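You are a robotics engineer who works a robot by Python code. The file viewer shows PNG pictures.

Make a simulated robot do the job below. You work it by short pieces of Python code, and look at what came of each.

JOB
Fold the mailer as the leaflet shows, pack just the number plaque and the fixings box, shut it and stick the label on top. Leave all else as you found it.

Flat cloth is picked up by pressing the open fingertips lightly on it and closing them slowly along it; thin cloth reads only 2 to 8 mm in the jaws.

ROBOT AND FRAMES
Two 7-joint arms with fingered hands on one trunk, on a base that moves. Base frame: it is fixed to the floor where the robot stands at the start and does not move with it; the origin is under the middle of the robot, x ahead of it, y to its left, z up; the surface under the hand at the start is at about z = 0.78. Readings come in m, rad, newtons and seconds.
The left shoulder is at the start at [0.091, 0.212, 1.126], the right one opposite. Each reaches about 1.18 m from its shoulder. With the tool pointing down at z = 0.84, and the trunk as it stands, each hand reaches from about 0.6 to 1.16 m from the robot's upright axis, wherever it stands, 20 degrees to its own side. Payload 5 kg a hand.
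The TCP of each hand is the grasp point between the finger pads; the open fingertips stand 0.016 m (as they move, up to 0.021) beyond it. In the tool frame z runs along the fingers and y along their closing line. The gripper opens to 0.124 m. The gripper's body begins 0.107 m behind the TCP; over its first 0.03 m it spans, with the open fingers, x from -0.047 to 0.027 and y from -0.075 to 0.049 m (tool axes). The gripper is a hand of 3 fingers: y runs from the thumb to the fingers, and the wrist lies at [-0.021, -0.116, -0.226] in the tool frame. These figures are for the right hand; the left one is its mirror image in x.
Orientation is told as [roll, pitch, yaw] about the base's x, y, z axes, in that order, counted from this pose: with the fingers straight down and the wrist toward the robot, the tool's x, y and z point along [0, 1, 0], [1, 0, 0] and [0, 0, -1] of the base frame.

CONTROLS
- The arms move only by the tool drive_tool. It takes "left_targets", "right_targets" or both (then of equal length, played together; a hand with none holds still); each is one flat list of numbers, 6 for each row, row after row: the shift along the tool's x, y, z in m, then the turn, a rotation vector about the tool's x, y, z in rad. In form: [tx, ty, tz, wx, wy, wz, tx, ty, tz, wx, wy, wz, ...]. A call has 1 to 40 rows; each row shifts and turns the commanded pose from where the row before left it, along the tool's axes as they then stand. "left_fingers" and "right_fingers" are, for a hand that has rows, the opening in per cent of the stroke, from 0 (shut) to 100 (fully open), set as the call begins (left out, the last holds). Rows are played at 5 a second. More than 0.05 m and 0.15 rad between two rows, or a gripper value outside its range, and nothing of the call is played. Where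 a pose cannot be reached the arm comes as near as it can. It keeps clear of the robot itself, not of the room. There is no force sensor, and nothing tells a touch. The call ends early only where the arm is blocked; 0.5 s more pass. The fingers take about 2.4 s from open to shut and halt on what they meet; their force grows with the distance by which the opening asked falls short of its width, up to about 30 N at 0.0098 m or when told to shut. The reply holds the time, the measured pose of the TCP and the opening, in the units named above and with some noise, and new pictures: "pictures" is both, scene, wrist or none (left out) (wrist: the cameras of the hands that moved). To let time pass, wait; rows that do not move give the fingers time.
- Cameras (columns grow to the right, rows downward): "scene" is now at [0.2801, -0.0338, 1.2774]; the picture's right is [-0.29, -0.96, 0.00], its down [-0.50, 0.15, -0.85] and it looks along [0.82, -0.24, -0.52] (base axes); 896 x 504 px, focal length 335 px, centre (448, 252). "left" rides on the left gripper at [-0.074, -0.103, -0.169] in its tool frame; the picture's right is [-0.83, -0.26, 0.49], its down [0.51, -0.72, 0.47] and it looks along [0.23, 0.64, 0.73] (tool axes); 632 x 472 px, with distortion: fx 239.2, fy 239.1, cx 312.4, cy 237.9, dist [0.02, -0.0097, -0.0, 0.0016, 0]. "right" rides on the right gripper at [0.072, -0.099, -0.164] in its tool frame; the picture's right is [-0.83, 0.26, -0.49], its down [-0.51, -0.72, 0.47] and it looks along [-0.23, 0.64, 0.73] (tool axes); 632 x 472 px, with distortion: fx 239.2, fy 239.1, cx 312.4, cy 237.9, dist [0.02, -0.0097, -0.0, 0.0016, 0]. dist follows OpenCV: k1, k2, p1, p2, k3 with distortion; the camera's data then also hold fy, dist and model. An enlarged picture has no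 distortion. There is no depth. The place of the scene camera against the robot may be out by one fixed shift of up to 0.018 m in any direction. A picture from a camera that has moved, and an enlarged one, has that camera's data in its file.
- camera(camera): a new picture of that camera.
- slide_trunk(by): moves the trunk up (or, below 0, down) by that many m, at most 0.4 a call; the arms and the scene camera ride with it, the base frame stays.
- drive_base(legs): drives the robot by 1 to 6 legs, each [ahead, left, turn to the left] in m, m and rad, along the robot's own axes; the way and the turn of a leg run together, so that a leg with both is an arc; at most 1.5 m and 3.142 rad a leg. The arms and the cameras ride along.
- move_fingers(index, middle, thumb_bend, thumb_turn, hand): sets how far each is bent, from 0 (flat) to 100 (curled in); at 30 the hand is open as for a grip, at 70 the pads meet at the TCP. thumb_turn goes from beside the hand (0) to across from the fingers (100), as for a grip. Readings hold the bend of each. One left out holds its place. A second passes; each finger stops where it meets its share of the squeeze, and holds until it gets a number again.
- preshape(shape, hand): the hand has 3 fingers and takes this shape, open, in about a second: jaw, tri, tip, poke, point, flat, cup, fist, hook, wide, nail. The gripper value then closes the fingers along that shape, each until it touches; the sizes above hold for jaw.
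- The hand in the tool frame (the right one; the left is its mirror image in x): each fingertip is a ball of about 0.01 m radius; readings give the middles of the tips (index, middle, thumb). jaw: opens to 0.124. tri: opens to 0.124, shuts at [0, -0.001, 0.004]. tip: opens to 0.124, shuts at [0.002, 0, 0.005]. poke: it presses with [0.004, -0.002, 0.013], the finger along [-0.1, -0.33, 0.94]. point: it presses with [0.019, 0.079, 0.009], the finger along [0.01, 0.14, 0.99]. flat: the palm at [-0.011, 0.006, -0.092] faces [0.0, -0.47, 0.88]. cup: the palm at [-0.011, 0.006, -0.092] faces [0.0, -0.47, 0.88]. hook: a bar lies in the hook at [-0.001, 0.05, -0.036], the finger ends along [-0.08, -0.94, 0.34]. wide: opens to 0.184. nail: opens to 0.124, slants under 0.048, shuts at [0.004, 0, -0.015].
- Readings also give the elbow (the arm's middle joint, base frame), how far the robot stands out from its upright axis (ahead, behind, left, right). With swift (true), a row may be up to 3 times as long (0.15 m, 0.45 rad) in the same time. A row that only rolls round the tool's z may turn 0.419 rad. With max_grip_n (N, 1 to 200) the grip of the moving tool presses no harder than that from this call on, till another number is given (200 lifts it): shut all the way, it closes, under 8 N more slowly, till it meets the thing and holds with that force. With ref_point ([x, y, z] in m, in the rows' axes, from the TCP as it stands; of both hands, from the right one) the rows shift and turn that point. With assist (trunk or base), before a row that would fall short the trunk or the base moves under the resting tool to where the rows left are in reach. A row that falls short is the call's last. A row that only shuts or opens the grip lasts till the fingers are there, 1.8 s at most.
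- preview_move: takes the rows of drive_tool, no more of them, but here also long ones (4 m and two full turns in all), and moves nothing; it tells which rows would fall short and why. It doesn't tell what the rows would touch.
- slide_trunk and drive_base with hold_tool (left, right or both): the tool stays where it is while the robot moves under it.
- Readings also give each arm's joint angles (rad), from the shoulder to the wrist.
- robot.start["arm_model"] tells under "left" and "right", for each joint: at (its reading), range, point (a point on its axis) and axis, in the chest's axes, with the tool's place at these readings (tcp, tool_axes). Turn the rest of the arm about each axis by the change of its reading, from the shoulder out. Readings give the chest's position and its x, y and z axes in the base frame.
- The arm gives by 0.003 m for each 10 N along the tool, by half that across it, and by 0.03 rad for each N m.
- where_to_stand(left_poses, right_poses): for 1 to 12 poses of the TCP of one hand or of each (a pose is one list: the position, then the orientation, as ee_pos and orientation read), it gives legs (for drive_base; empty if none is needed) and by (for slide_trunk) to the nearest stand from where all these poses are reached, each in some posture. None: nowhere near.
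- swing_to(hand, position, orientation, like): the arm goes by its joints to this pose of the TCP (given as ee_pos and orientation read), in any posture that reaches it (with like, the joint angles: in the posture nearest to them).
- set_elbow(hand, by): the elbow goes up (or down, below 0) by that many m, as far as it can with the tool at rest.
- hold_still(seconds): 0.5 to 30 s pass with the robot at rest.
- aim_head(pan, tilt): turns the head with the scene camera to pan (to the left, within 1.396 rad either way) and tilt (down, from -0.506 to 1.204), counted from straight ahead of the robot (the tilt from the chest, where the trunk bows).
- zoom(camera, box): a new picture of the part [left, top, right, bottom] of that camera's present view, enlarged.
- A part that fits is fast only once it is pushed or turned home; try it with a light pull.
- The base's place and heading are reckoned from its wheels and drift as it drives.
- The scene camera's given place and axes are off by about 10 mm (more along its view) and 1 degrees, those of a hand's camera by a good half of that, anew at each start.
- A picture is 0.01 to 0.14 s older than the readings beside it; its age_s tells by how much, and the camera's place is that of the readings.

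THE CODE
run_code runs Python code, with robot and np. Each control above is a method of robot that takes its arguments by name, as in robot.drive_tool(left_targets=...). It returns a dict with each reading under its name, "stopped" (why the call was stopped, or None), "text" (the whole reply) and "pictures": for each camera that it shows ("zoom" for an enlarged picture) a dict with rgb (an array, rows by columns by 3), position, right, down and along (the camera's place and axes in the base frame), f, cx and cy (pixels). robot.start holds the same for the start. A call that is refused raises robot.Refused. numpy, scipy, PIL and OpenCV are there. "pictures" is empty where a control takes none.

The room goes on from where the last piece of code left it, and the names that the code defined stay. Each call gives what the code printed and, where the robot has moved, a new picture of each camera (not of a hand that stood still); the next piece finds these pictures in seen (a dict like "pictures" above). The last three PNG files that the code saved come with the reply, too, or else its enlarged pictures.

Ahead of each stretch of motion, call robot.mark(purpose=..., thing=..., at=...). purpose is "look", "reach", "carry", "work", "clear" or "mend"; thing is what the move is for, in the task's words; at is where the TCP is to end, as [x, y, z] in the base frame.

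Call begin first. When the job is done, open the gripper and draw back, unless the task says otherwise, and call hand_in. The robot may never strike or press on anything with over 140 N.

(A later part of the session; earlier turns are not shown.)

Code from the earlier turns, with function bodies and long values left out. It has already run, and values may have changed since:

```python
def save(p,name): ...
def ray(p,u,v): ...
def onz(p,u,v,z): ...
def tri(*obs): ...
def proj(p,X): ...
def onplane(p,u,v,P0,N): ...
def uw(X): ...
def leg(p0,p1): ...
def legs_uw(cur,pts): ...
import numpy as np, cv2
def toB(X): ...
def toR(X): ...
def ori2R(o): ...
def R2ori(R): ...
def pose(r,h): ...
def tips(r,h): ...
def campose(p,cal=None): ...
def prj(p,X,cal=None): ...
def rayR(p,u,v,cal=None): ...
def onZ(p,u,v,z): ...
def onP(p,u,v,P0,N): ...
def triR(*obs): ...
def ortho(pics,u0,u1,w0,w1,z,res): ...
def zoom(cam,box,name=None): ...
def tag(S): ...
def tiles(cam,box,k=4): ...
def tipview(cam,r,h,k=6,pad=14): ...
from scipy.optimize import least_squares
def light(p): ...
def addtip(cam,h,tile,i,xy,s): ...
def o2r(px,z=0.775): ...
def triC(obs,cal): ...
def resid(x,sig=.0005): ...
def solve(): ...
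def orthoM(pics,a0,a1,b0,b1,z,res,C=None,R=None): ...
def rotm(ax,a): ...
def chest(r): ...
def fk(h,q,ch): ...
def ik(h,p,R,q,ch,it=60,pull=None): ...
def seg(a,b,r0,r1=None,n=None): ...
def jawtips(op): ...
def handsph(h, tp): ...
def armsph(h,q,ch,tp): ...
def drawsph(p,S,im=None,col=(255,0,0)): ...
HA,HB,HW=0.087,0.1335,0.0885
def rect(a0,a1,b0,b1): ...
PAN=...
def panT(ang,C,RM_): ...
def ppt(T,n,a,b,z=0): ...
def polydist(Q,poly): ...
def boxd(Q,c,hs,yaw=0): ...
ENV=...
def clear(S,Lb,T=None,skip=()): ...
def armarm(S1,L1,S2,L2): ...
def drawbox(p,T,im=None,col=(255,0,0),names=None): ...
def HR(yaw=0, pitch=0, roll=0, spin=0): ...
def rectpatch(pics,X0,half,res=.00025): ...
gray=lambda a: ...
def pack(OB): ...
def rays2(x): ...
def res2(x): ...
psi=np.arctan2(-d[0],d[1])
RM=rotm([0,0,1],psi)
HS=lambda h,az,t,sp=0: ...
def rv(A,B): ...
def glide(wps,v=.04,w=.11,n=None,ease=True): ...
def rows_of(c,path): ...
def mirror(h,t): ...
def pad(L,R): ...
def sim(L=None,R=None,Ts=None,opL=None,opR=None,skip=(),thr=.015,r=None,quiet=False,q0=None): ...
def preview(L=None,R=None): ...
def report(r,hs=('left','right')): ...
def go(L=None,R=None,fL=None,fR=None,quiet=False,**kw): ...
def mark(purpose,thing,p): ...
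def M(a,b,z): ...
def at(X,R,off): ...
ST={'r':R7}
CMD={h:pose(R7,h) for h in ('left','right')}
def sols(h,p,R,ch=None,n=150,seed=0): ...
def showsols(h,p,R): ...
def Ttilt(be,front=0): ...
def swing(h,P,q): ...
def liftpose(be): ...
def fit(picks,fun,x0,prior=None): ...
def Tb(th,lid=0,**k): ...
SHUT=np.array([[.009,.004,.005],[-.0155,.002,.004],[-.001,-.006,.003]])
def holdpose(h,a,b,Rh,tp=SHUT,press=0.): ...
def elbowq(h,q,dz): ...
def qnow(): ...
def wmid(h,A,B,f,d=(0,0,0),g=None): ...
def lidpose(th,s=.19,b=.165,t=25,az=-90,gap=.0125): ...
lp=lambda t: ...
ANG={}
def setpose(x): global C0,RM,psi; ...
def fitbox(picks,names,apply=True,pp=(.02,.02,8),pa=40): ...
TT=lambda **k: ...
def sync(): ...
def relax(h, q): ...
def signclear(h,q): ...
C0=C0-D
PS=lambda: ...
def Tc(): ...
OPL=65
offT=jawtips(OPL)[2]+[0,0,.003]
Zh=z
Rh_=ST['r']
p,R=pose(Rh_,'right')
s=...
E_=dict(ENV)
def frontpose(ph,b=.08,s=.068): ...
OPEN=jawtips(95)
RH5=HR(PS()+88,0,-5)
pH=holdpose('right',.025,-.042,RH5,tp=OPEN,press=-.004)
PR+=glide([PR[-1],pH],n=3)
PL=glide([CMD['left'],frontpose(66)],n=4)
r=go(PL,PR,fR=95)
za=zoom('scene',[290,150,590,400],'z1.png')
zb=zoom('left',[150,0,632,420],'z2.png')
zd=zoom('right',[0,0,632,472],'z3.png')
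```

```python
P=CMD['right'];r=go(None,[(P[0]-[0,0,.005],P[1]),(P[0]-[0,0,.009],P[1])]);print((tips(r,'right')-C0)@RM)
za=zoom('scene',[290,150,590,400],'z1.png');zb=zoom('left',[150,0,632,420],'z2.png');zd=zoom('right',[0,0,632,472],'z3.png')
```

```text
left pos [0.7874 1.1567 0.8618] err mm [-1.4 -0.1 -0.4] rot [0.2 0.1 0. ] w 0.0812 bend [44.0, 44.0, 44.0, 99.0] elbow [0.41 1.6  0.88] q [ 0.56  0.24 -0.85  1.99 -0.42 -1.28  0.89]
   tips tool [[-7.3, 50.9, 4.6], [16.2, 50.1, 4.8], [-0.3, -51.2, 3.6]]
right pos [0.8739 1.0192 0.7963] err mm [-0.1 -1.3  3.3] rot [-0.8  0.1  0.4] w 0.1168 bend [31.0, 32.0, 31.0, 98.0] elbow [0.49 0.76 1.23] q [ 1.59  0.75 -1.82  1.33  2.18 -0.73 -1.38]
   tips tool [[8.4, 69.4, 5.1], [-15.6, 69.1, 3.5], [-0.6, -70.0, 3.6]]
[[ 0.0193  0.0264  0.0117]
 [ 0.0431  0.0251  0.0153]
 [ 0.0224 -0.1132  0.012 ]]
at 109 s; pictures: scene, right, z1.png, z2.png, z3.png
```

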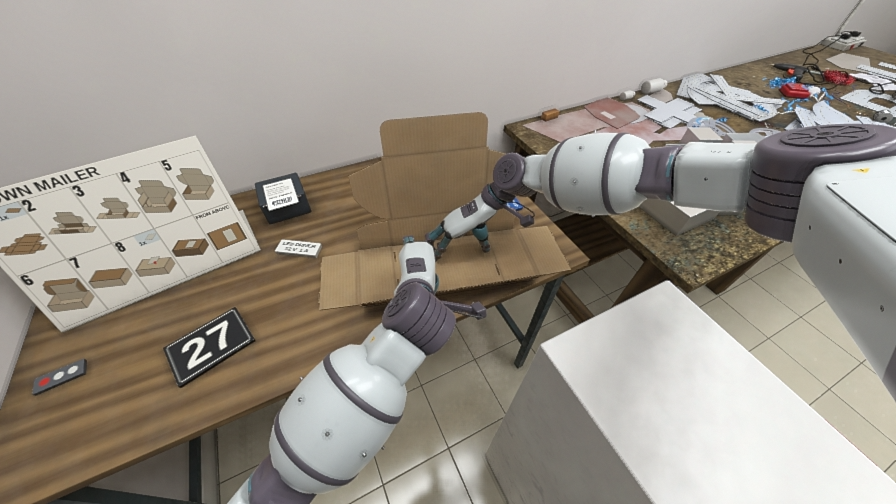

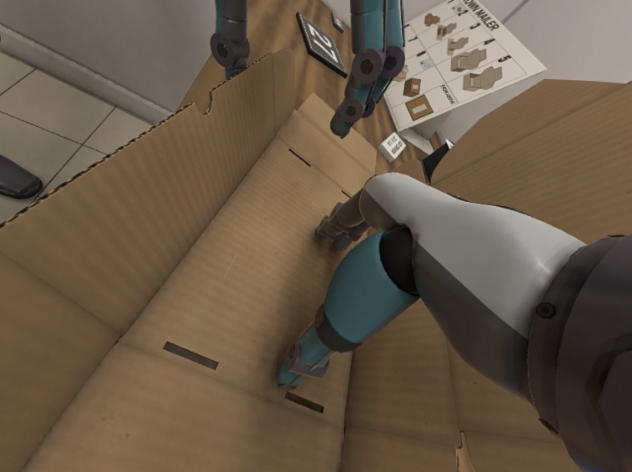

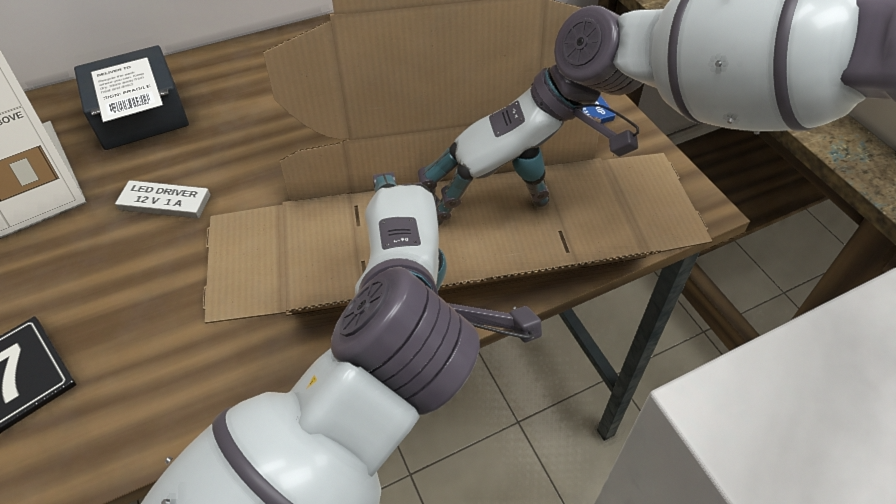

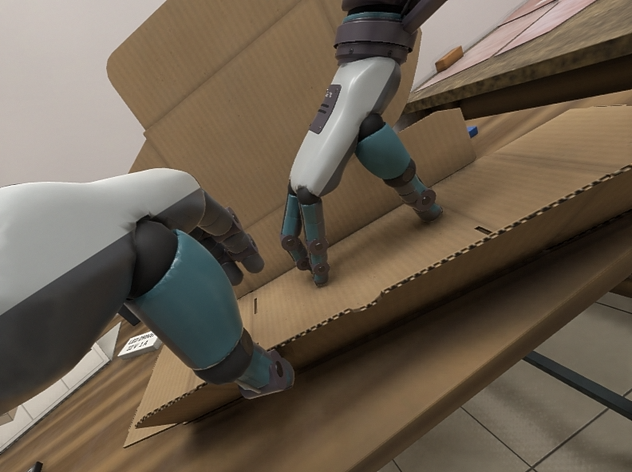

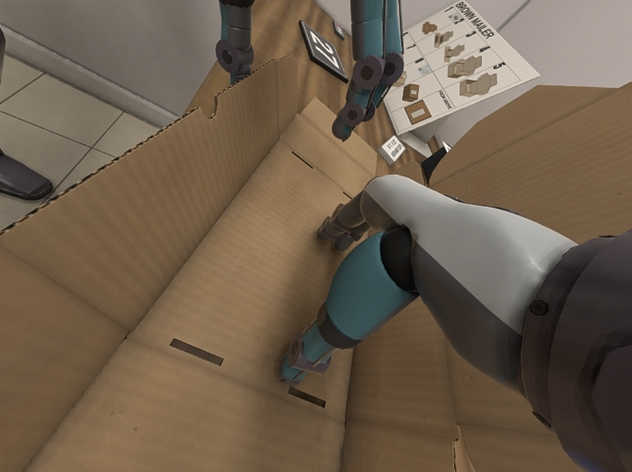

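```python
x=fitbox([(za,211,216,'innL',.0815,.316),(za,205,322,'innL',-.0815,.316),(za,664,153,'innR',.0815,-.316),(za,709,241,'innR',-.0815,-.316),(za,563,241,'base',-.046,-.1277),(za,357,215,'base',.046,.1277),(za,264,52,'flL',.311,.203),(za,280,160,'ebL',.158,.2135),
(zb,256,306,'base',.046,.1277),(zb,136,426,'efL',-.158,.2135),(zb,124,447,'innL',-.0815,.316),(zb,143,131,'lid',.345,.1233),(zd,197,352,'base',-.046,-.1277),(zd,307,398,'base',.046,-.1277),(zd,303,160,'base',-.046,.1277),(zd,316,96,'innL',-.0815,.316)],['back','lid','front'],pp=(.1,.1,30))
for h in ('left','right'): print(h,(tips(ST['r'],h)-C0)@RM)
PL=glide([CMD['left']]+[frontpose(p) for p in np.linspace(66,135,8)],v=.012,w=.05)
q=sim(PL,None,TT(front=135),OPL,None,thr=.03,skip=('table',));safe()
```

```text
fit [ 0.0056  0.0016 -1.9495 83.3082 -0.7476 60.1831] res mm [1.5 1.4 0.7 5.1 1.5 0.7 2.7 1.2 1.  1.6 1.8 2.6 1.9 0.7 2.8 4.7]
C0 [0.8626 1.0676 0.7798] psi -11.4 {'back': 83.3, 'lid': -0.7, 'front': 60.2, 'flL': 2}
left [[-0.0427  0.0652  0.0977]
 [-0.0433  0.0887  0.0972]
 [-0.137   0.0723  0.0587]]
right [[ 0.0133  0.0244  0.0117]
 [ 0.037   0.0238  0.0153]
 [ 0.021  -0.1151  0.012 ]]
left rows 10 ik err 0.0002 limit margin 0.53 max step 0.03 q [ 0.7   0.22 -0.8   1.81 -0.28 -1.19  0.84] elbow [0.47 1.57 0.91]
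R/tip/base -2@0; L/tip/front 1@9; R/fing/base 9@0; R/thumb/base 11@0; R/tip/outR 11@0; L/thumb/front 12@9; R/thumb/outR 18@0; R/fing/front 18@0; R/thumb/front 24@0
at 109 s; pictures: none, as the robot has not moved
```

```python
mark('work','mailer front wall',PL[-1][0]);r=go(PL,quiet=True)
za=zoom('scene',[290,150,590,400]);drawbox(za,TT(front=135),col=(0,255,0)).save('z1.png');zd=zoom('right',[0,0,632,472]);drawbox(zd,TT(front=135),col=(0,255,0)).save('z2.png');report(r)
```

```text
left pos [0.8738 1.1464 0.8618] err mm [-1.1  1.2  0.3] rot [ 0.3  0.2 -0.3] w 0.0808 bend [44.0, 44.0, 44.0, 99.0] elbow [0.47 1.57 0.91] q [ 0.7   0.22 -0.8   1.81 -0.28 -1.19  0.84]
   tips tool [[-7.3, 50.9, 4.6], [16.2, 50.1, 4.8], [0.1, -50.9, 3.4]]
right pos [0.8744 1.02   0.797 ] err mm [ 0.4 -0.6  4. ] rot [-0.5 -0.2  0.3] w 0.1104 bend [32.0, 32.0, 37.0, 98.0] elbow [0.49 0.76 1.23] q [ 1.59  0.75 -1.82  1.33  2.17 -0.73 -1.38]
   tips tool [[9.2, 69.3, 4.3], [-15.6, 69.1, 3.5], [1.4, -67.7, 2.8]]
at 112 s; pictures: scene, right, left, z1.png, z2.png
```

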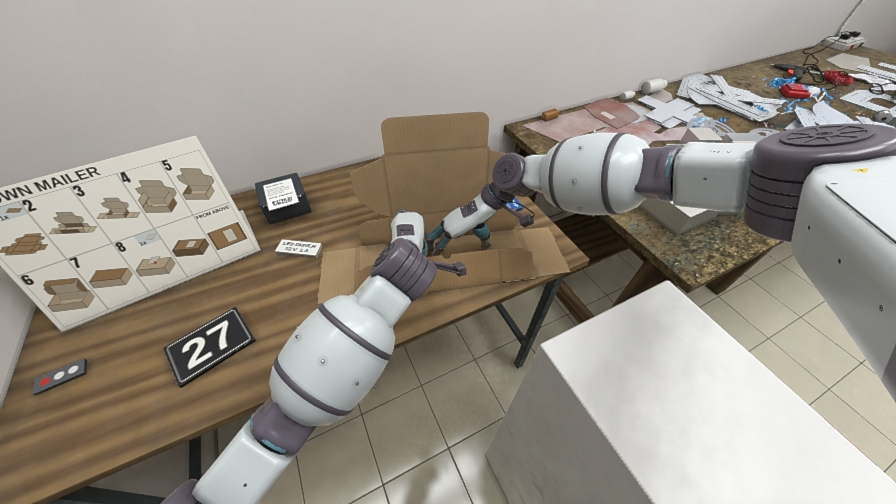

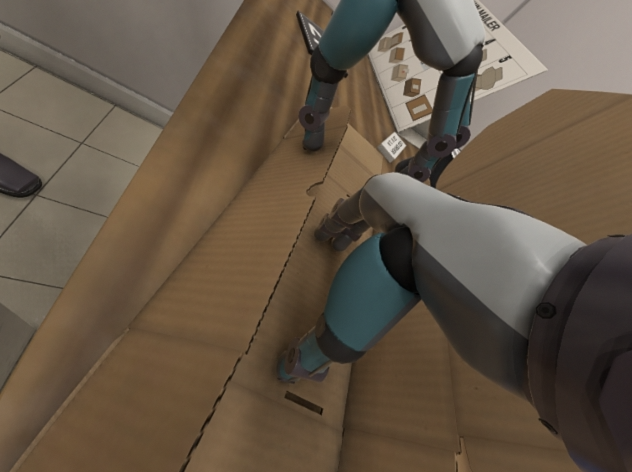

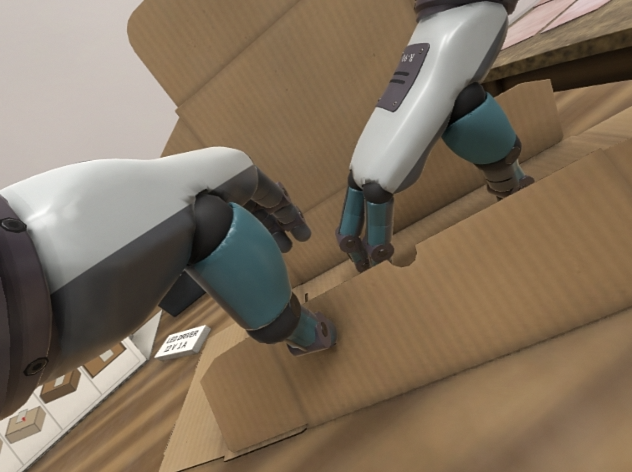

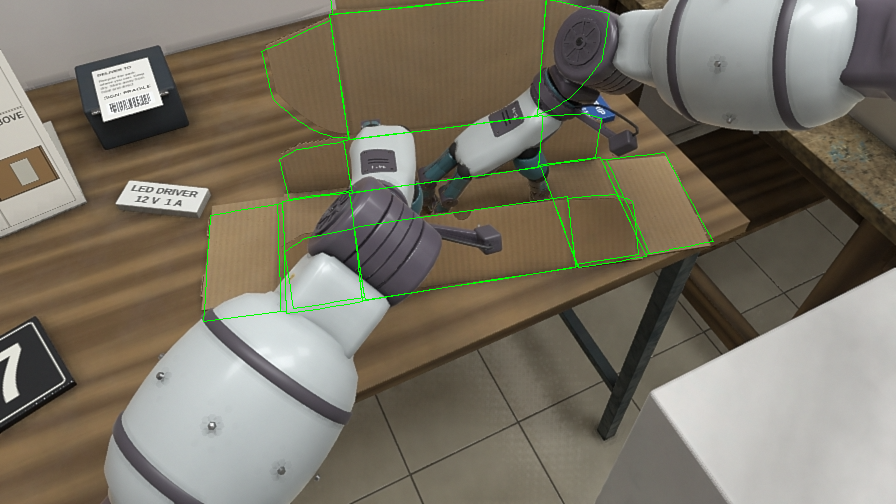

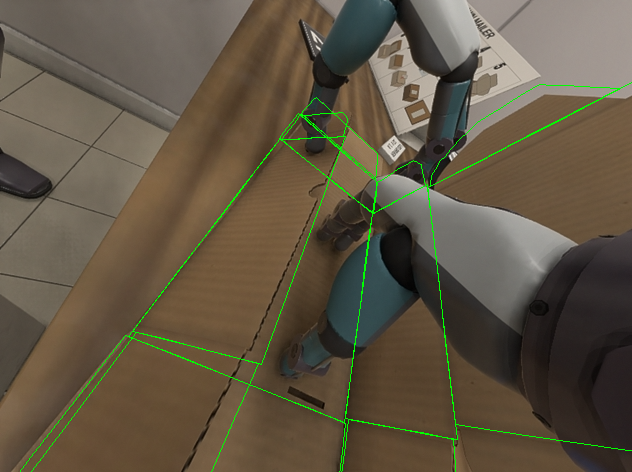

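```python
PINL=HR(PS(),0,-12)
def pinchpose(h,b,R,z=.058,a=-HA-.001): return (M(a,b,z)-R@np.array([0,0,.008]),R)
pp=pinchpose('left',.082,PINL)
PL=glide([CMD['left'],frontpose(141)],n=2)+glide([frontpose(141),frontpose(120),frontpose(95),pp],v=.022,w=.08)
q=sim(PL,None,TT(front=85),OPL,None,thr=.02,skip=('table',));safe()
r=go(PL)
za=zoom('scene',[290,150,590,400]);drawbox(za,TT(front=85),col=(0,255,0)).save('z1.png');zd=zoom('right',[0,0,632,472]);drawbox(zd,TT(front=85),col=(0,255,0)).save('z2.png')
```

```text
left rows 13 ik err 0.0001 limit margin 0.54 max step 0.08 q [ 0.63  0.23 -0.68  1.92  0.13 -1.42  0.8 ] elbow [0.45 1.59 0.9 ]
L/thumb/front -10@4; L/tip/front -8@5; R/tip/base -2@0; R/fing/base 10@0; R/thumb/base 11@0; R/tip/outR 14@0
left pos [0.7918 1.1674 0.8447] err mm [-1.1  0.4 -0.9] rot [-0.1  0.1 -0. ] w 0.0798 bend [44.0, 44.0, 45.0, 99.0] elbow [0.45 1.59 0.9 ] q [ 0.63  0.24 -0.68  1.92  0.12 -1.41  0.8 ]
   tips tool [[-7.3, 50.9, 4.6], [16.2, 50.1, 4.8], [-0.1, -50.8, 3.4]]
right pos [0.8738 1.0201 0.7954] err mm [-0.3 -0.5  2.4] rot [-0.7 -0.1  0.2] w 0.1087 bend [32.0, 32.0, 39.0, 98.0] elbow [0.49 0.76 1.23] q [ 1.59  0.74 -1.82  1.33  2.17 -0.73 -1.38]
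   tips tool [[9.2, 69.3, 4.3], [-14.2, 69.0, 5.5], [0.6, -65.1, 3.6]]
at 118 s; pictures: scene, left, z1.png, z2.png
```

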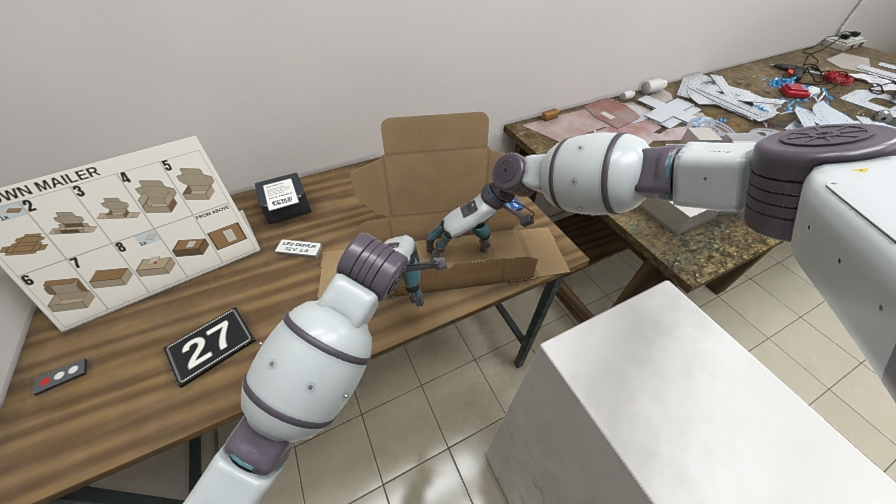

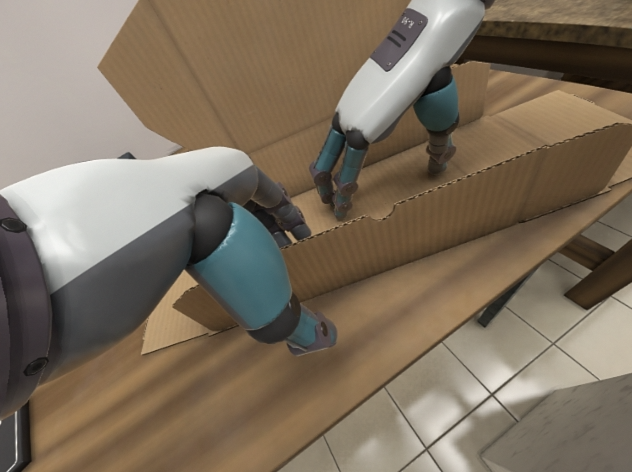

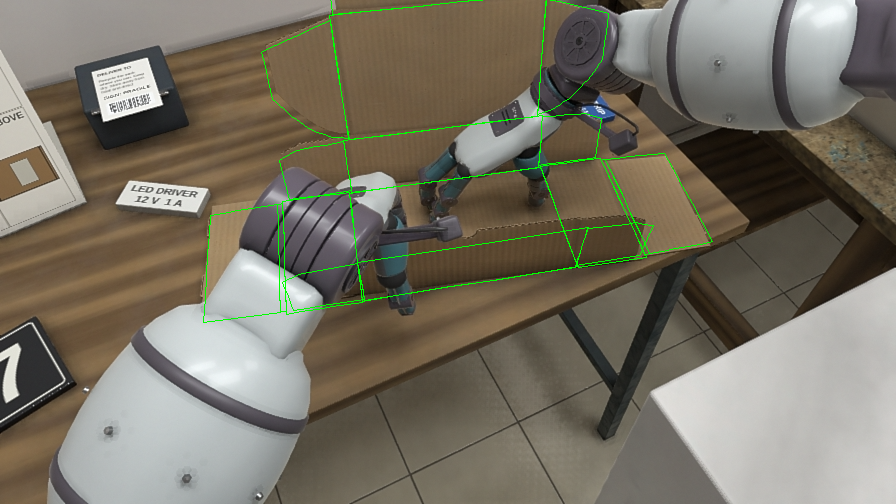

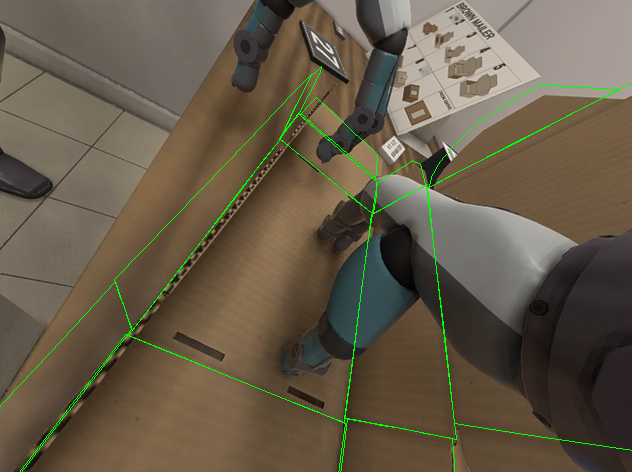

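```python
mark('reach','mailer front wall',CMD['left'][0])
r=go([CMD['left']]*10,None,fL=0,max_grip_n=20)
ANG.update(front=90)
za=zoom('scene',[290,150,590,400]);drawbox(za,TT(),col=(0,255,0)).save('z1.png');zd=zoom('right',[0,0,632,472]);drawbox(zd,TT(),col=(0,255,0)).save('z2.png')
```

```text
left pos [0.793  1.168  0.8438] err mm [ 0.2  1.  -1.8] rot [-0.4  0.1 -0.1] w 0.0014 bend [70.0, 69.0, 70.0, 100.0] elbow [0.45 1.59 0.9 ] q [ 0.63  0.24 -0.68  1.92  0.12 -1.41  0.8 ]
   tips tool [[-8.8, 9.8, 5.2], [15.7, 12.0, 3.7], [-1.0, -6.9, 2.4]]
right pos [0.8742 1.0203 0.7952] err mm [ 0.1 -0.3  2.2] rot [-0.5 -0.2 -0.2] w 0.1067 bend [32.0, 32.0, 38.0, 98.0] elbow [0.49 0.76 1.22] q [ 1.59  0.74 -1.82  1.33  2.17 -0.74 -1.38]
   tips tool [[9.2, 69.3, 4.3], [-14.8, 68.5, 4.9], [2.4, -66.7, 2.4]]
at 125 s; pictures: scene, left, z1.png, z2.png
```

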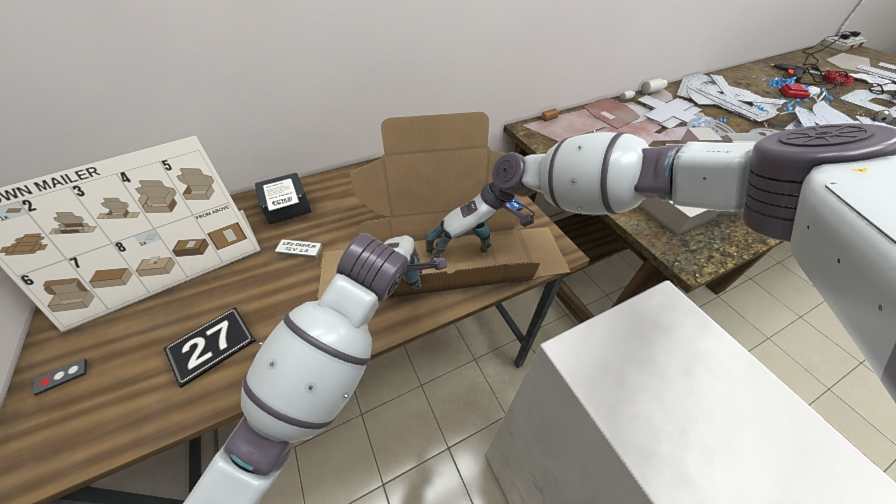

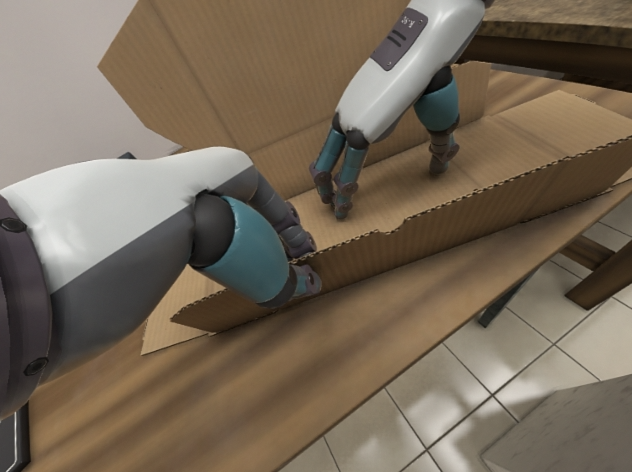

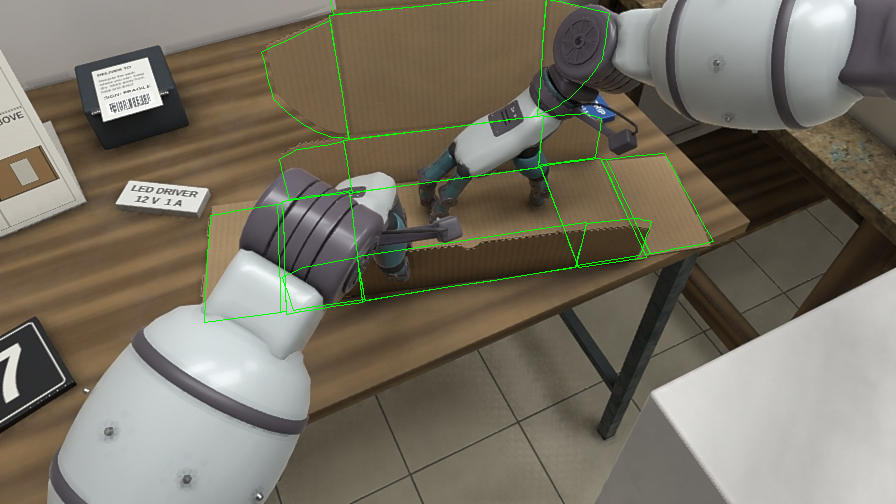

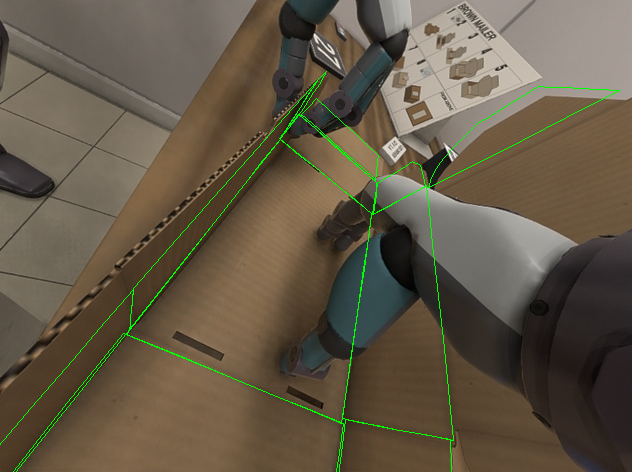

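```python
ANG.update(front=88,back=85,lid=0,flL=0)
SHUT=np.array([[.009,.006,.005],[-.0155,.005,.005],[-.001,-.007,.003]])
def touch(h,R,tp,T,n,a,b,side=-1,ref=(0,0,.008),pen=0.,pans=None):
    S,Lb=handsph(h,tp);Q=S[:,:3]@R.T;N=side*T[n][0][:,2];X=ppt(T,n,a,b)-R@np.array(ref)
    for g in np.arange(.08,0,-.001):
        d=min((polydist((Q+X+N*g-T[m][1])@T[m][0],PAN[m][3])-S[:,3]).min() for m in (pans or [n]))
        if d<=-pen: break
    return (X+N*g,R)
def movebox(P,C1,psi1,Ca=None,pa=None):
    Ca=C0 if Ca is None else Ca;pa=psi if pa is None else pa;Rz=rotm([0,0,1],psi1-pa);return (C1+Rz@(P[0]-Ca),Rz@P[1])
C1=np.array([.865,1.15,C0[2]]);psi1=np.radians(3);Cold,pold=C0.copy(),psi
PLm=glide([CMD['left'],movebox(CMD['left'],(C0+C1)/2+[-.008,-.012,0],np.radians(-2)),movebox(CMD['left'],C1,psi1)],v=.015,w=.035)
PRu=glide([CMD['right'],(CMD['right'][0]+[-.01,0,.04],CMD['right'][1]),(CMD['right'][0]+[-.05,-.04,.13],HR(72,0,-3))])
q=sim(None,PRu,TT(),None,[95,90,80,70,60],thr=.015)
C0,psi=C1,psi1;RM=rotm([0,0,1],psi)
def earpath(h,n,ori,gs,e=.058,z=.055,**k):
    sg=1 if n[-1]=='L' else -1;sa=-1 if n[1]=='f' else 1
    Ts=[TT(**{n:g},**k) for g in gs]
    return [touch(h,ori(g),SHUT,T,n,sa*(HA+z),sg*(.1305+e)) for g,T in zip(gs,Ts)],Ts
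gs=np.linspace(0,130,11)
PF,TF=earpath('right','efR',lambda g:HR(PS()+np.interp(g,[0,130],[45,60]),8,8),gs)
PA=glide([PRu[-1],(PF[0][0]+[-.015,0,.10],PF[0][1]),(PF[0][0]+[-.015,0,0],PF[0][1])],n=len(PLm))
q=sim(PLm,PA,None,None,SHUT,thr=.03,q0=q,skip=('table',))
q=sim(None,PF,TF,None,SHUT,thr=.03,q0=q,skip=('L',))
for az,t in [(85,45),(80,40),(75,50)]:
    PB,TB=earpath('right','ebR',lambda g:HS('right',PS()+az+np.interp(g,[0,130],[10,-10]),t),gs,efR=85)
    q2=sim(None,glide([PF[-1],PB[0]]),None,None,SHUT,q0=q,quiet=True);sim(None,PB,TB,None,SHUT,thr=.025,q0=q2)
C0,psi=Cold,pold;RM=rotm([0,0,1],psi)
```

```text
right rows 6 ik err 0.0001 limit margin 0.67 max step 0.09 q [ 1.81  0.95 -1.9   1.62  2.1  -0.76 -1.1 ] elbow [0.42 0.7  1.31]
L/tip/front -5@0; L/thumb/front -4@0; L/fing/front 3@0; R/tip/base 4@0; R/tip/table 5@0
left rows 10 ik err 0.0002 limit margin 0.47 max step 0.03 q [ 0.52  0.27 -0.62  2.05 -0.03 -1.52  0.97] elbow [0.4  1.61 0.89]
right rows 10 ik err 0.0002 limit margin 0.62 max step 0.07 q [ 1.64  1.15 -1.92  1.74  2.23 -0.46 -0.97] elbow [0.33 0.66 1.27]

right rows 11 ik err 0.0002 limit margin 0.51 max step 0.06 q [ 1.61  0.84 -1.82  1.45  2.33 -0.7  -1.15] elbow [0.45 0.73 1.24]
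L/tip/front -6@0; L/thumb/front -4@0; R/fing/efR -1@9; R/tip/efR 0@10; L/fing/front 4@0; R/thumb/efR 16@10; L/fing/efL 23@0; L/tip/efL 25@0
right rows 11 ik err 0.0001 limit margin 0.39 max step 0.14 q [ 1.69  0.86 -2.09  1.56  2.32  0.07  0.18] elbow [0.45 0.72 1.26]
L/tip/front -6@0; L/thumb/front -4@0; R/tip/ebR -1@9; R/thumb/ebR -0@3; R/thumb/efR 2@9; L/fing/front 4@0; R/fing/ebR 5@10; R/tip/efR 20@8; L/fing/efL 23@0; L/tip/efL 25@0
right rows 11 ik err 0.0001 limit margin 0.40 max step 0.15 q [ 1.59  0.89 -1.98  1.58  2.38  0.13  0.15] elbow [0.43 0.71 1.23]
L/tip/front -6@0; L/thumb/front -4@0; R/tip/ebR -1@9; R/thumb/ebR -1@0; R/thumb/efR -1@9; L/fing/front 4@0; R/fing/ebR 6@10; R/tip/efR 20@8; L/fing/efL 23@0; L/tip/efL 25@0
right rows 11 ik err 0.0001 limit margin 0.09 max step 0.15 q [ 1.95  0.72 -2.48  1.68  2.74  0.38  0.07] elbow [0.5  0.76 1.34]
L/tip/front -6@0; L/thumb/front -4@0; R/tip/ebR -1@6; R/thumb/ebR -1@0; R/thumb/efR 2@9; L/fing/front 4@0; R/fing/ebR 5@10; R/tip/efR 21@8; L/fing/efL 23@0; L/tip/efL 25@0
at 125 s; pictures: none, as the robot has not moved
```

```python
mark('clear','mailer base',PRu[-1][0]);r=go(None,PRu,fR=0,quiet=True)
mark('carry','mailer',PLm[-1][0]);r=go(PLm,PA)
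C0,psi=C1.copy(),psi1;RM=rotm([0,0,1],psi)
za=zoom('scene',[260,130,560,380]);drawbox(za,TT(),col=(0,255,0)).save('z1.png');zd=zoom('right',[0,0,632,472]);drawbox(zd,TT(),col=(0,255,0)).save('z2.png');zb=zoom('left',[0,0,632,472]);drawbox(zb,TT(),col=(0,255,0)).save('z3.png')
```

```text
STOPPED stopped in row 10 (right hand): the arm was blocked; the commanded pose is now the measured one ['stopped in row 10 (right hand): the arm was blocked; the commanded pose is now the measured one']
left pos [0.7704 1.223  0.8437] err mm [-2.3 -6.  -1.9] rot [ 0.4 -0.6  0.7] w 0.0013 bend [70.0, 68.0, 70.0, 100.0] elbow [0.4  1.61 0.88] q [ 0.52  0.26 -0.62  2.05 -0.02 -1.51  0.96]
   tips tool [[-8.7, 9.2, 3.6], [14.7, 13.3, 5.3], [-4.0, -8.2, 3.0]]
right pos [0.7445 0.9525 0.8776] err mm [10.3 -1.1 36.3] rot [-2.4  1.4  0. ] w 0.0 bend [69.0, 71.0, 70.0, 100.0] elbow [0.32 0.65 1.28] q [ 1.65  1.18 -1.87  1.75  2.27 -0.51 -0.98]
   tips tool [[9.7, 7.1, 5.7], [-14.9, 6.7, 4.8], [-2.6, -11.5, 3.7]]
Traceback (most recent call last):
  File "code76", line 2, in <module>
    mark('carry','mailer',PLm[-1][0]);r=go(PLm,PA)
                                        ~~^^^^^^^^
RuntimeError: stopped
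at 130 s; pictures: scene, right, left
```

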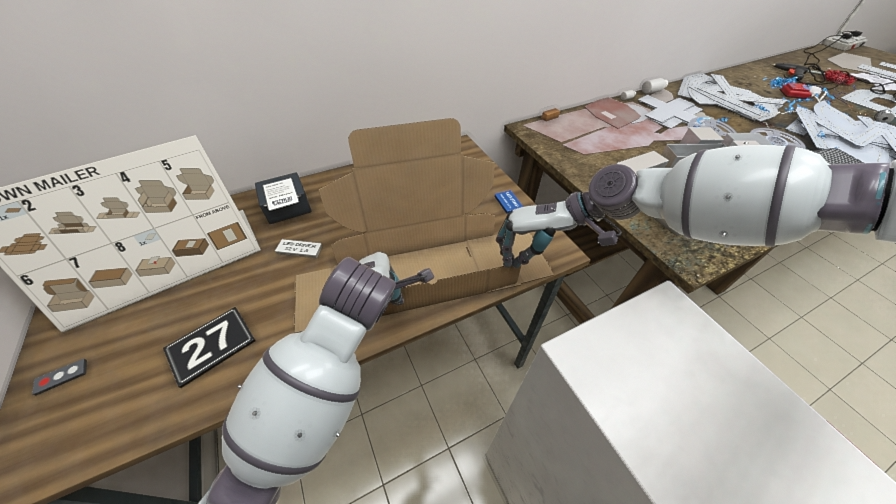

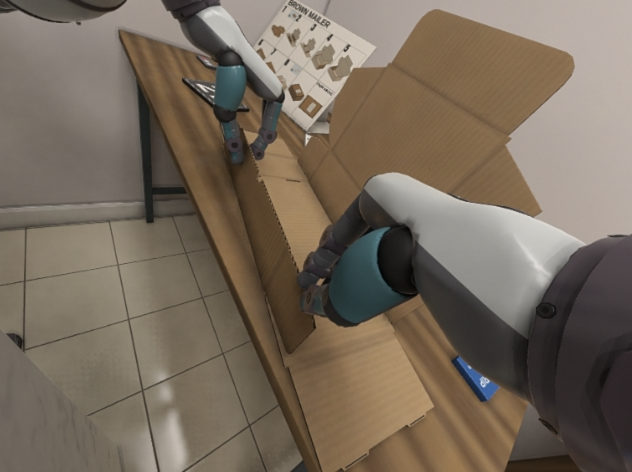

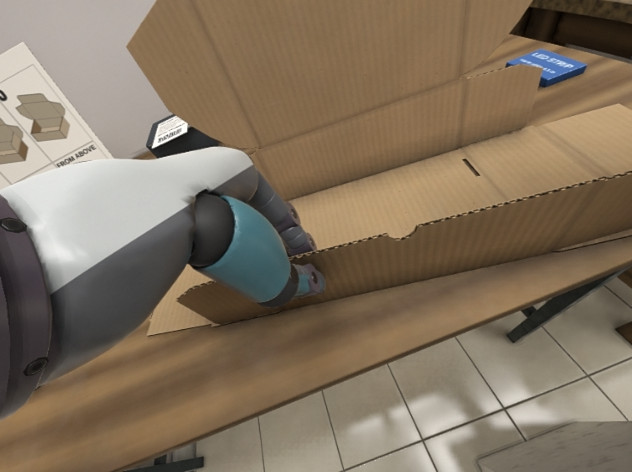

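```python
sync()
za=zoom('scene',[270,110,570,380],'z1.png');zd=zoom('right',[0,0,632,472],'z2.png');zb=zoom('left',[0,0,632,472],'z3.png')
```

```text
at 131 s; pictures: z1.png, z2.png, z3.png
```

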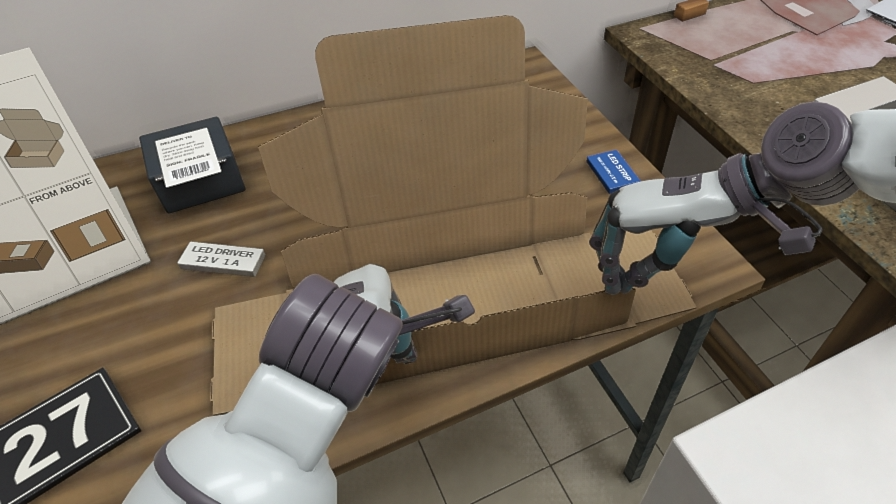

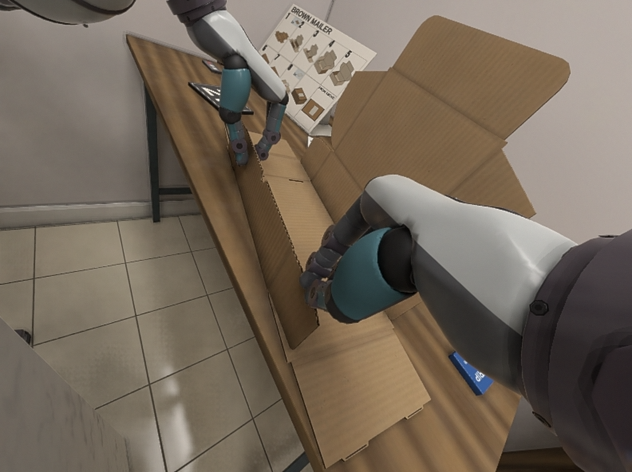

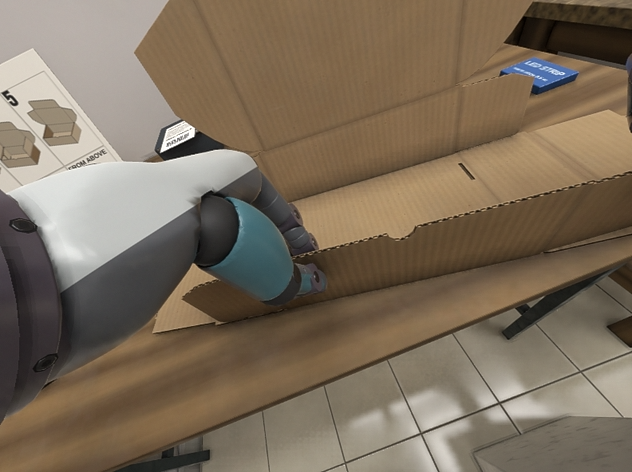

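```python
C0=C0+[-.02,.06,0]
x=fitbox([(za,216,307,'innL',.0815,.316),(za,214,415,'innL',-.0815,.316),(za,694,307,'innR',-.0815,-.316),(za,538,265,'base',.046,-.1277),(za,259,147,'flL',.311,.203),(za,588,98,'flR',.311,-.203),(za,281,251,'ebL',.158,.2135),(za,587,197,'ebR',.158,-.2135),(za,323,108,'lid',.345,.1233),
(zb,466,170,'base',.046,-.1277),(zb,182,298,'efL',-.158,.2135),(zb,153,333,'innL',-.0815,.316),(zb,135,52,'flL',.311,.203),(zb,532,78,'ebR',.158,-.2135),(zd,430,401,'innR',.0815,-.316),(zd,327,470,'innR',-.0815,-.316),(zd,318,324,'efR',-.158,-.2135),(zd,535,213,'flR',.311,-.203),(zd,354,72,'flL',.311,.203),(zd,296,181,'base',-.046,.1277)],['back','lid','front','efR'],pp=(.1,.1,30))
for h in ('left','right'): print(h,(tips(ST['r'],h)-C0)@RM)
```

```text
fit [  0.0163  -0.0012   3.2101  91.6234 -10.0893  81.5032   5.8094] res mm [11.5 13.7  5.9  8.3  1.6  3.9  3.1  3.9  2.8  5.5  0.7 14.4  2.   6.1  8.6  7.3  0.1  2.6  4.1 68.5]
C0 [0.8588 1.1264 0.7798] psi -8.2 {'back': 91.6, 'lid': -10.1, 'front': 81.5, 'flL': 0, 'efR': 5.8}
left [[-0.0906  0.0755  0.0622]
 [-0.0907  0.0984  0.0555]
 [-0.1086  0.077   0.0619]]
right [[-0.0928 -0.1761  0.0951]
 [-0.0725 -0.1897  0.0919]
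 [-0.0927 -0.1983  0.0917]]
at 131 s; pictures: none, as the robot has not moved
```

```python
def fit(picks,fun,x0,prior=None):
    rays=[rayR(p,u,v) for p,u,v,*_ in picks]
    def res(x):
        T=fun(x);r=[]
        for (o,d),(p,u,v,n,a,b) in zip(rays,picks):
            e=ppt(T,n,a,b)-o;r.append((e-d*(e@d))*1000)
        if prior is not None: r.append((x-np.array(x0))/np.array(prior))
        return np.concatenate(r)
    s=least_squares(res,np.array(x0,float),loss='soft_l1',f_scale=1.5,x_scale=np.array(prior) if prior is not None else 1);e=res(s.x)[:3*len(picks)].reshape(-1,3);print('fit',np.round(s.x,4),'res mm',np.round(np.linalg.norm(e,axis=1),1));return s.x
def fittilt(picks,names):
    def fun(x):
        a=dict(ANG);a.update(zip(names,x[6:]));return panT(a,C0+x[:3],rotm([0,0,1],psi+np.radians(x[3]))@rotm([0,1,0],np.radians(x[4]))@rotm([1,0,0],np.radians(x[5])))
    x=fit(picks,fun,[0]*6+[ANG.get(n,0) for n in names],[.05,.05,.03,20,15,15]+[40]*len(names));return x,fun(x)
pk=[(za,216,307,'innL',.0815,.316),(za,214,415,'innL',-.0815,.316),(za,694,307,'innR',-.0815,-.316),(za,538,265,'base',.046,-.1277),(za,259,147,'flL',.311,.203),(za,588,98,'flR',.311,-.203),(za,281,251,'ebL',.158,.2135),(za,587,197,'ebR',.158,-.2135),(za,323,108,'lid',.345,.1233),
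(zb,466,170,'base',.046,-.1277),(zb,182,298,'efL',-.158,.2135),(zb,153,333,'innL',-.0815,.316),(zb,135,52,'flL',.311,.203),(zb,532,78,'ebR',.158,-.2135),(zd,430,401,'innR',.0815,-.316),(zd,327,470,'innR',-.0815,-.316),(zd,318,324,'efR',-.158,-.2135),(zd,535,213,'flR',.311,-.203),(zd,354,72,'flL',.311,.203),(zd,296,181,'base',.046,.1277)]
x,T=fittilt(pk,['back','lid','front','efR']);x=fitbox(pk,['back','lid','front','efR'])
for h in ('left','right'): print(h,(tips(ST['r'],h)-C0)@RM)
```

```text
fit [-0.011   0.0023 -0.0004  1.0295  0.135   0.6584 82.9695 -1.5041 92.2475  3.006 ] res mm [1.  1.6 2.9 0.7 2.1 1.  0.6 1.  2.5 2.6 0.3 1.2 2.  1.8 1.6 0.9 2.9 2.4 3.6 2.3]
fit [-0.0114  0.0029  0.5688 82.7572 -1.3275 92.5424  3.2344] res mm [0.7 1.7 4.1 0.3 3.9 0.5 0.7 1.9 4.7 2.  0.2 2.  4.  3.6 2.5 1.2 0.2 2.3 2.9 2.9]
C0 [0.8475 1.1293 0.7798] psi -7.6 {'back': 82.8, 'lid': -1.3, 'front': 92.5, 'flL': 0, 'efR': 3.2}
left [[-0.0782  0.075   0.0622]
 [-0.078   0.0979  0.0555]
 [-0.0961  0.0767  0.0619]]
right [[-0.0828 -0.1766  0.0951]
 [-0.0627 -0.1904  0.0919]
 [-0.083  -0.1987  0.0917]]
at 131 s; pictures: none, as the robot has not moved
```

```python
ANG.update(front=90,efR=2,lid=-1,back=83)
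RF=CMD['right'][1];pin=CMD['left'][0]+CMD['left'][1]@[0,0,.008];pin[2]=C0[2]
dps=np.radians(2.5)-psi;C1=pin+rotm([0,0,1],dps)@(C0-pin);print(C1)
T1=panT(ANG,C1,rotm([0,0,1],psi+dps))
a0=touch('right',RF,SHUT,TT(),'efR',-HA-.055,-.145,pans=['efR','front']);a1=touch('right',RF,SHUT,T1,'efR',-HA-.055,-.155,pans=['efR','front'])
c=CMD['right'][0];nf=RM@[-1,0,0]
PR=glide([CMD['right'],(c+[0,0,.014],RF),(np.r_[a0[0][:2],c[2]+.008]+nf*.016,RF),(a0[0]+nf*.014,RF)],v=.02);PR2=glide([PR[-1],a1],v=.012)
sim(None,PR,TT(),None,None,thr=.02);safe()
mark('mend','mailer, squaring it',a1[0]);r=go(None,PR+PR2,quiet=True)
P=CMD['left'];r=go([(P[0]-[0,0,.002],P[1]),(P[0]-[0,0,.003],P[1])],None)
C0,psi=C1,psi+dps;RM=rotm([0,0,1],psi)
za=zoom('scene',[270,110,570,380]);drawbox(za,TT(),col=(0,255,0)).save('z1.png');zd=zoom('right',[0,0,632,472]);drawbox(zd,TT(),col=(0,255,0)).save('z2.png');zb=zoom('left',[0,0,632,472]);drawbox(zb,TT(),col=(0,255,0)).save('z3.png')
```

```text
[0.8624 1.1443 0.7798]
right rows 9 ik err 0.0001 limit margin 0.56 max step 0.07 q [ 1.63  1.19 -1.96  1.89  2.15 -0.36 -0.88] elbow [0.31 0.65 1.27]
L/tip/front -2@0; L/thumb/front 0@0; L/fing/front 0@0; R/tip/efR 4@0; R/fing/efR 12@8; R/fing/front 15@8; R/thumb/efR 15@0; L/fing/efL 18@0
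left pos [0.77   1.223  0.8441] err mm [-0.4  0.   3.4] rot [-0.2 -0.   0. ] w 0.0011 bend [70.0, 70.0, 70.0, 100.0] elbow [0.4  1.61 0.89] q [ 0.51  0.26 -0.63  2.04 -0.03 -1.5   0.97]
   tips tool [[-9.3, 10.3, 5.2], [15.5, 10.1, 3.7], [-5.9, -6.8, 2.9]]
right pos [0.7436 0.9823 0.8355] err mm [-3.7  1.4 -7.1] rot [ 0.5 -0.7 -0.1] w 0.0 bend [71.0, 72.0, 71.0, 100.0] elbow [0.34 0.67 1.26] q [ 1.58  1.11 -1.88  1.74  2.24 -0.43 -0.97]
   tips tool [[9.4, 3.7, 4.0], [-15.5, 2.6, 3.2], [-1.7, -3.7, 1.0]]
at 137 s; pictures: scene, right, z1.png, z2.png, z3.png
```

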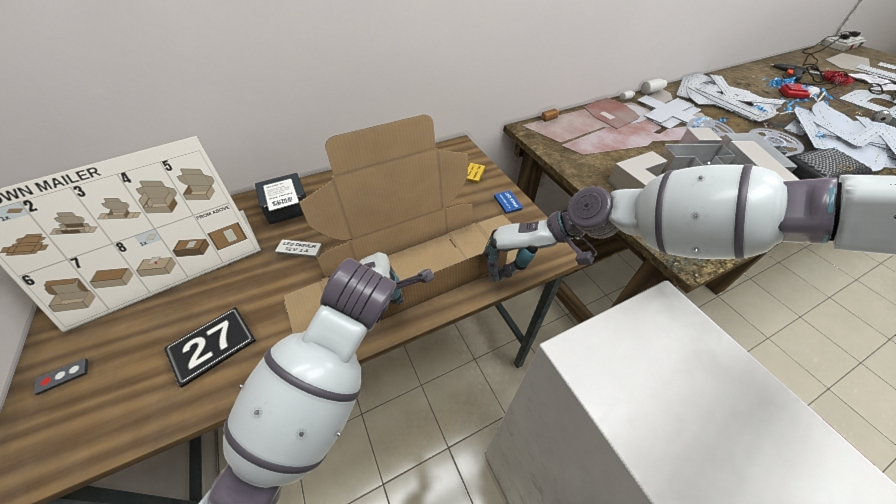

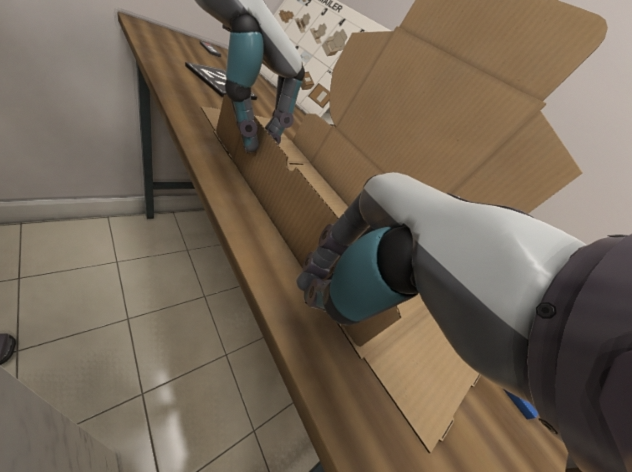

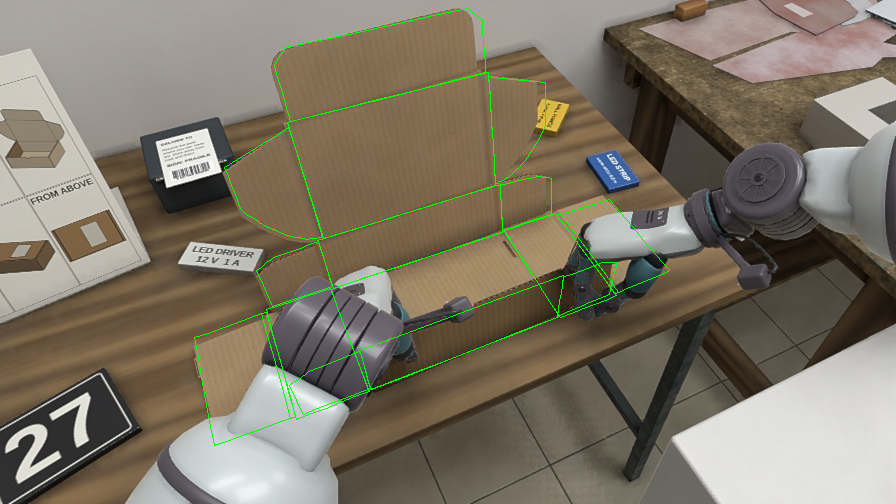

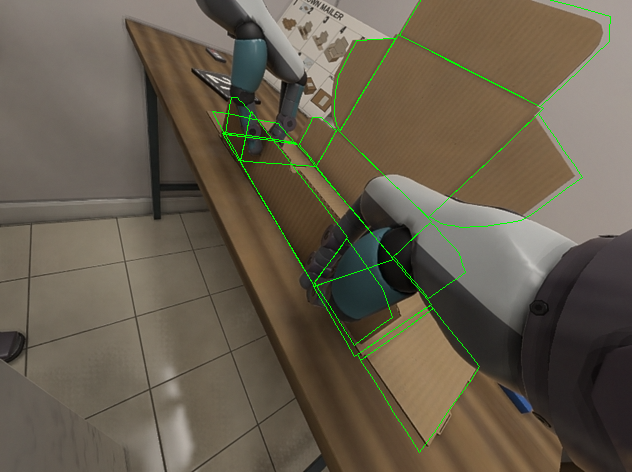

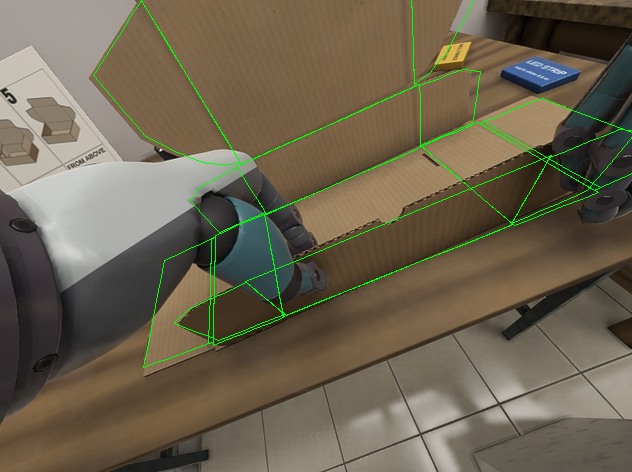

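```python
CMD['right']=pose(ST['r'],'right');setpose([.001,.0005,.8]);ANG.update(front=92)
gs=np.linspace(8,132,10)
PF,TF=earpath('right','efR',lambda g:HR(PS()+np.interp(g,[0,130],[45,60]),8,8),gs)
PR=glide([CMD['right']]+PF,v=.013,w=.05)
q=sim(None,PF,TF,None,None,thr=.015);safe()
mark('work','mailer front right ear',PR[-1][0]);r=go(None,PR)
za=zoom('scene',[350,180,570,340]);drawbox(za,TF[-1],col=(0,255,0),names=['base','efR','ebR']).save('z1.png');zb=zoom('left',[250,50,632,336]);drawbox(zb,TF[-1],col=(0,255,0),names=['base','efR','ebR']).save('z3.png')
```

```text
right rows 10 ik err 0.0002 limit margin 0.52 max step 0.11 q [ 1.58  0.83 -1.79  1.42  2.32 -0.72 -1.16] elbow [0.45 0.73 1.23]
L/tip/front -4@0; L/fing/front -2@0; R/fing/efR 0@8; L/thumb/front 2@0; R/tip/efR 2@9
left pos [0.7698 1.2235 0.8439] err mm [-0.6  0.5  3.2] rot [-0.3 -0.  -0.2] w 0.0009 bend [70.0, 71.0, 70.0, 100.0] elbow [0.4  1.61 0.89] q [ 0.51  0.26 -0.63  2.04 -0.03 -1.5   0.97]
   tips tool [[-10.0, 9.8, 4.6], [16.8, 7.6, 3.3], [-5.5, -8.1, 3.0]]
right pos [0.8443 1.0327 0.84  ] err mm [ 0.7 -0.4 -0.6] rot [-0.1  0.3 -0.1] w 0.0 bend [71.0, 72.0, 71.0, 100.0] elbow [0.45 0.73 1.23] q [ 1.58  0.83 -1.78  1.41  2.33 -0.73 -1.16]
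   tips tool [[4.8, 5.5, 4.6], [-15.3, 3.1, 3.9], [-3.9, -4.4, 2.1]]
at 142 s; pictures: scene, right, z1.png, z3.png
```

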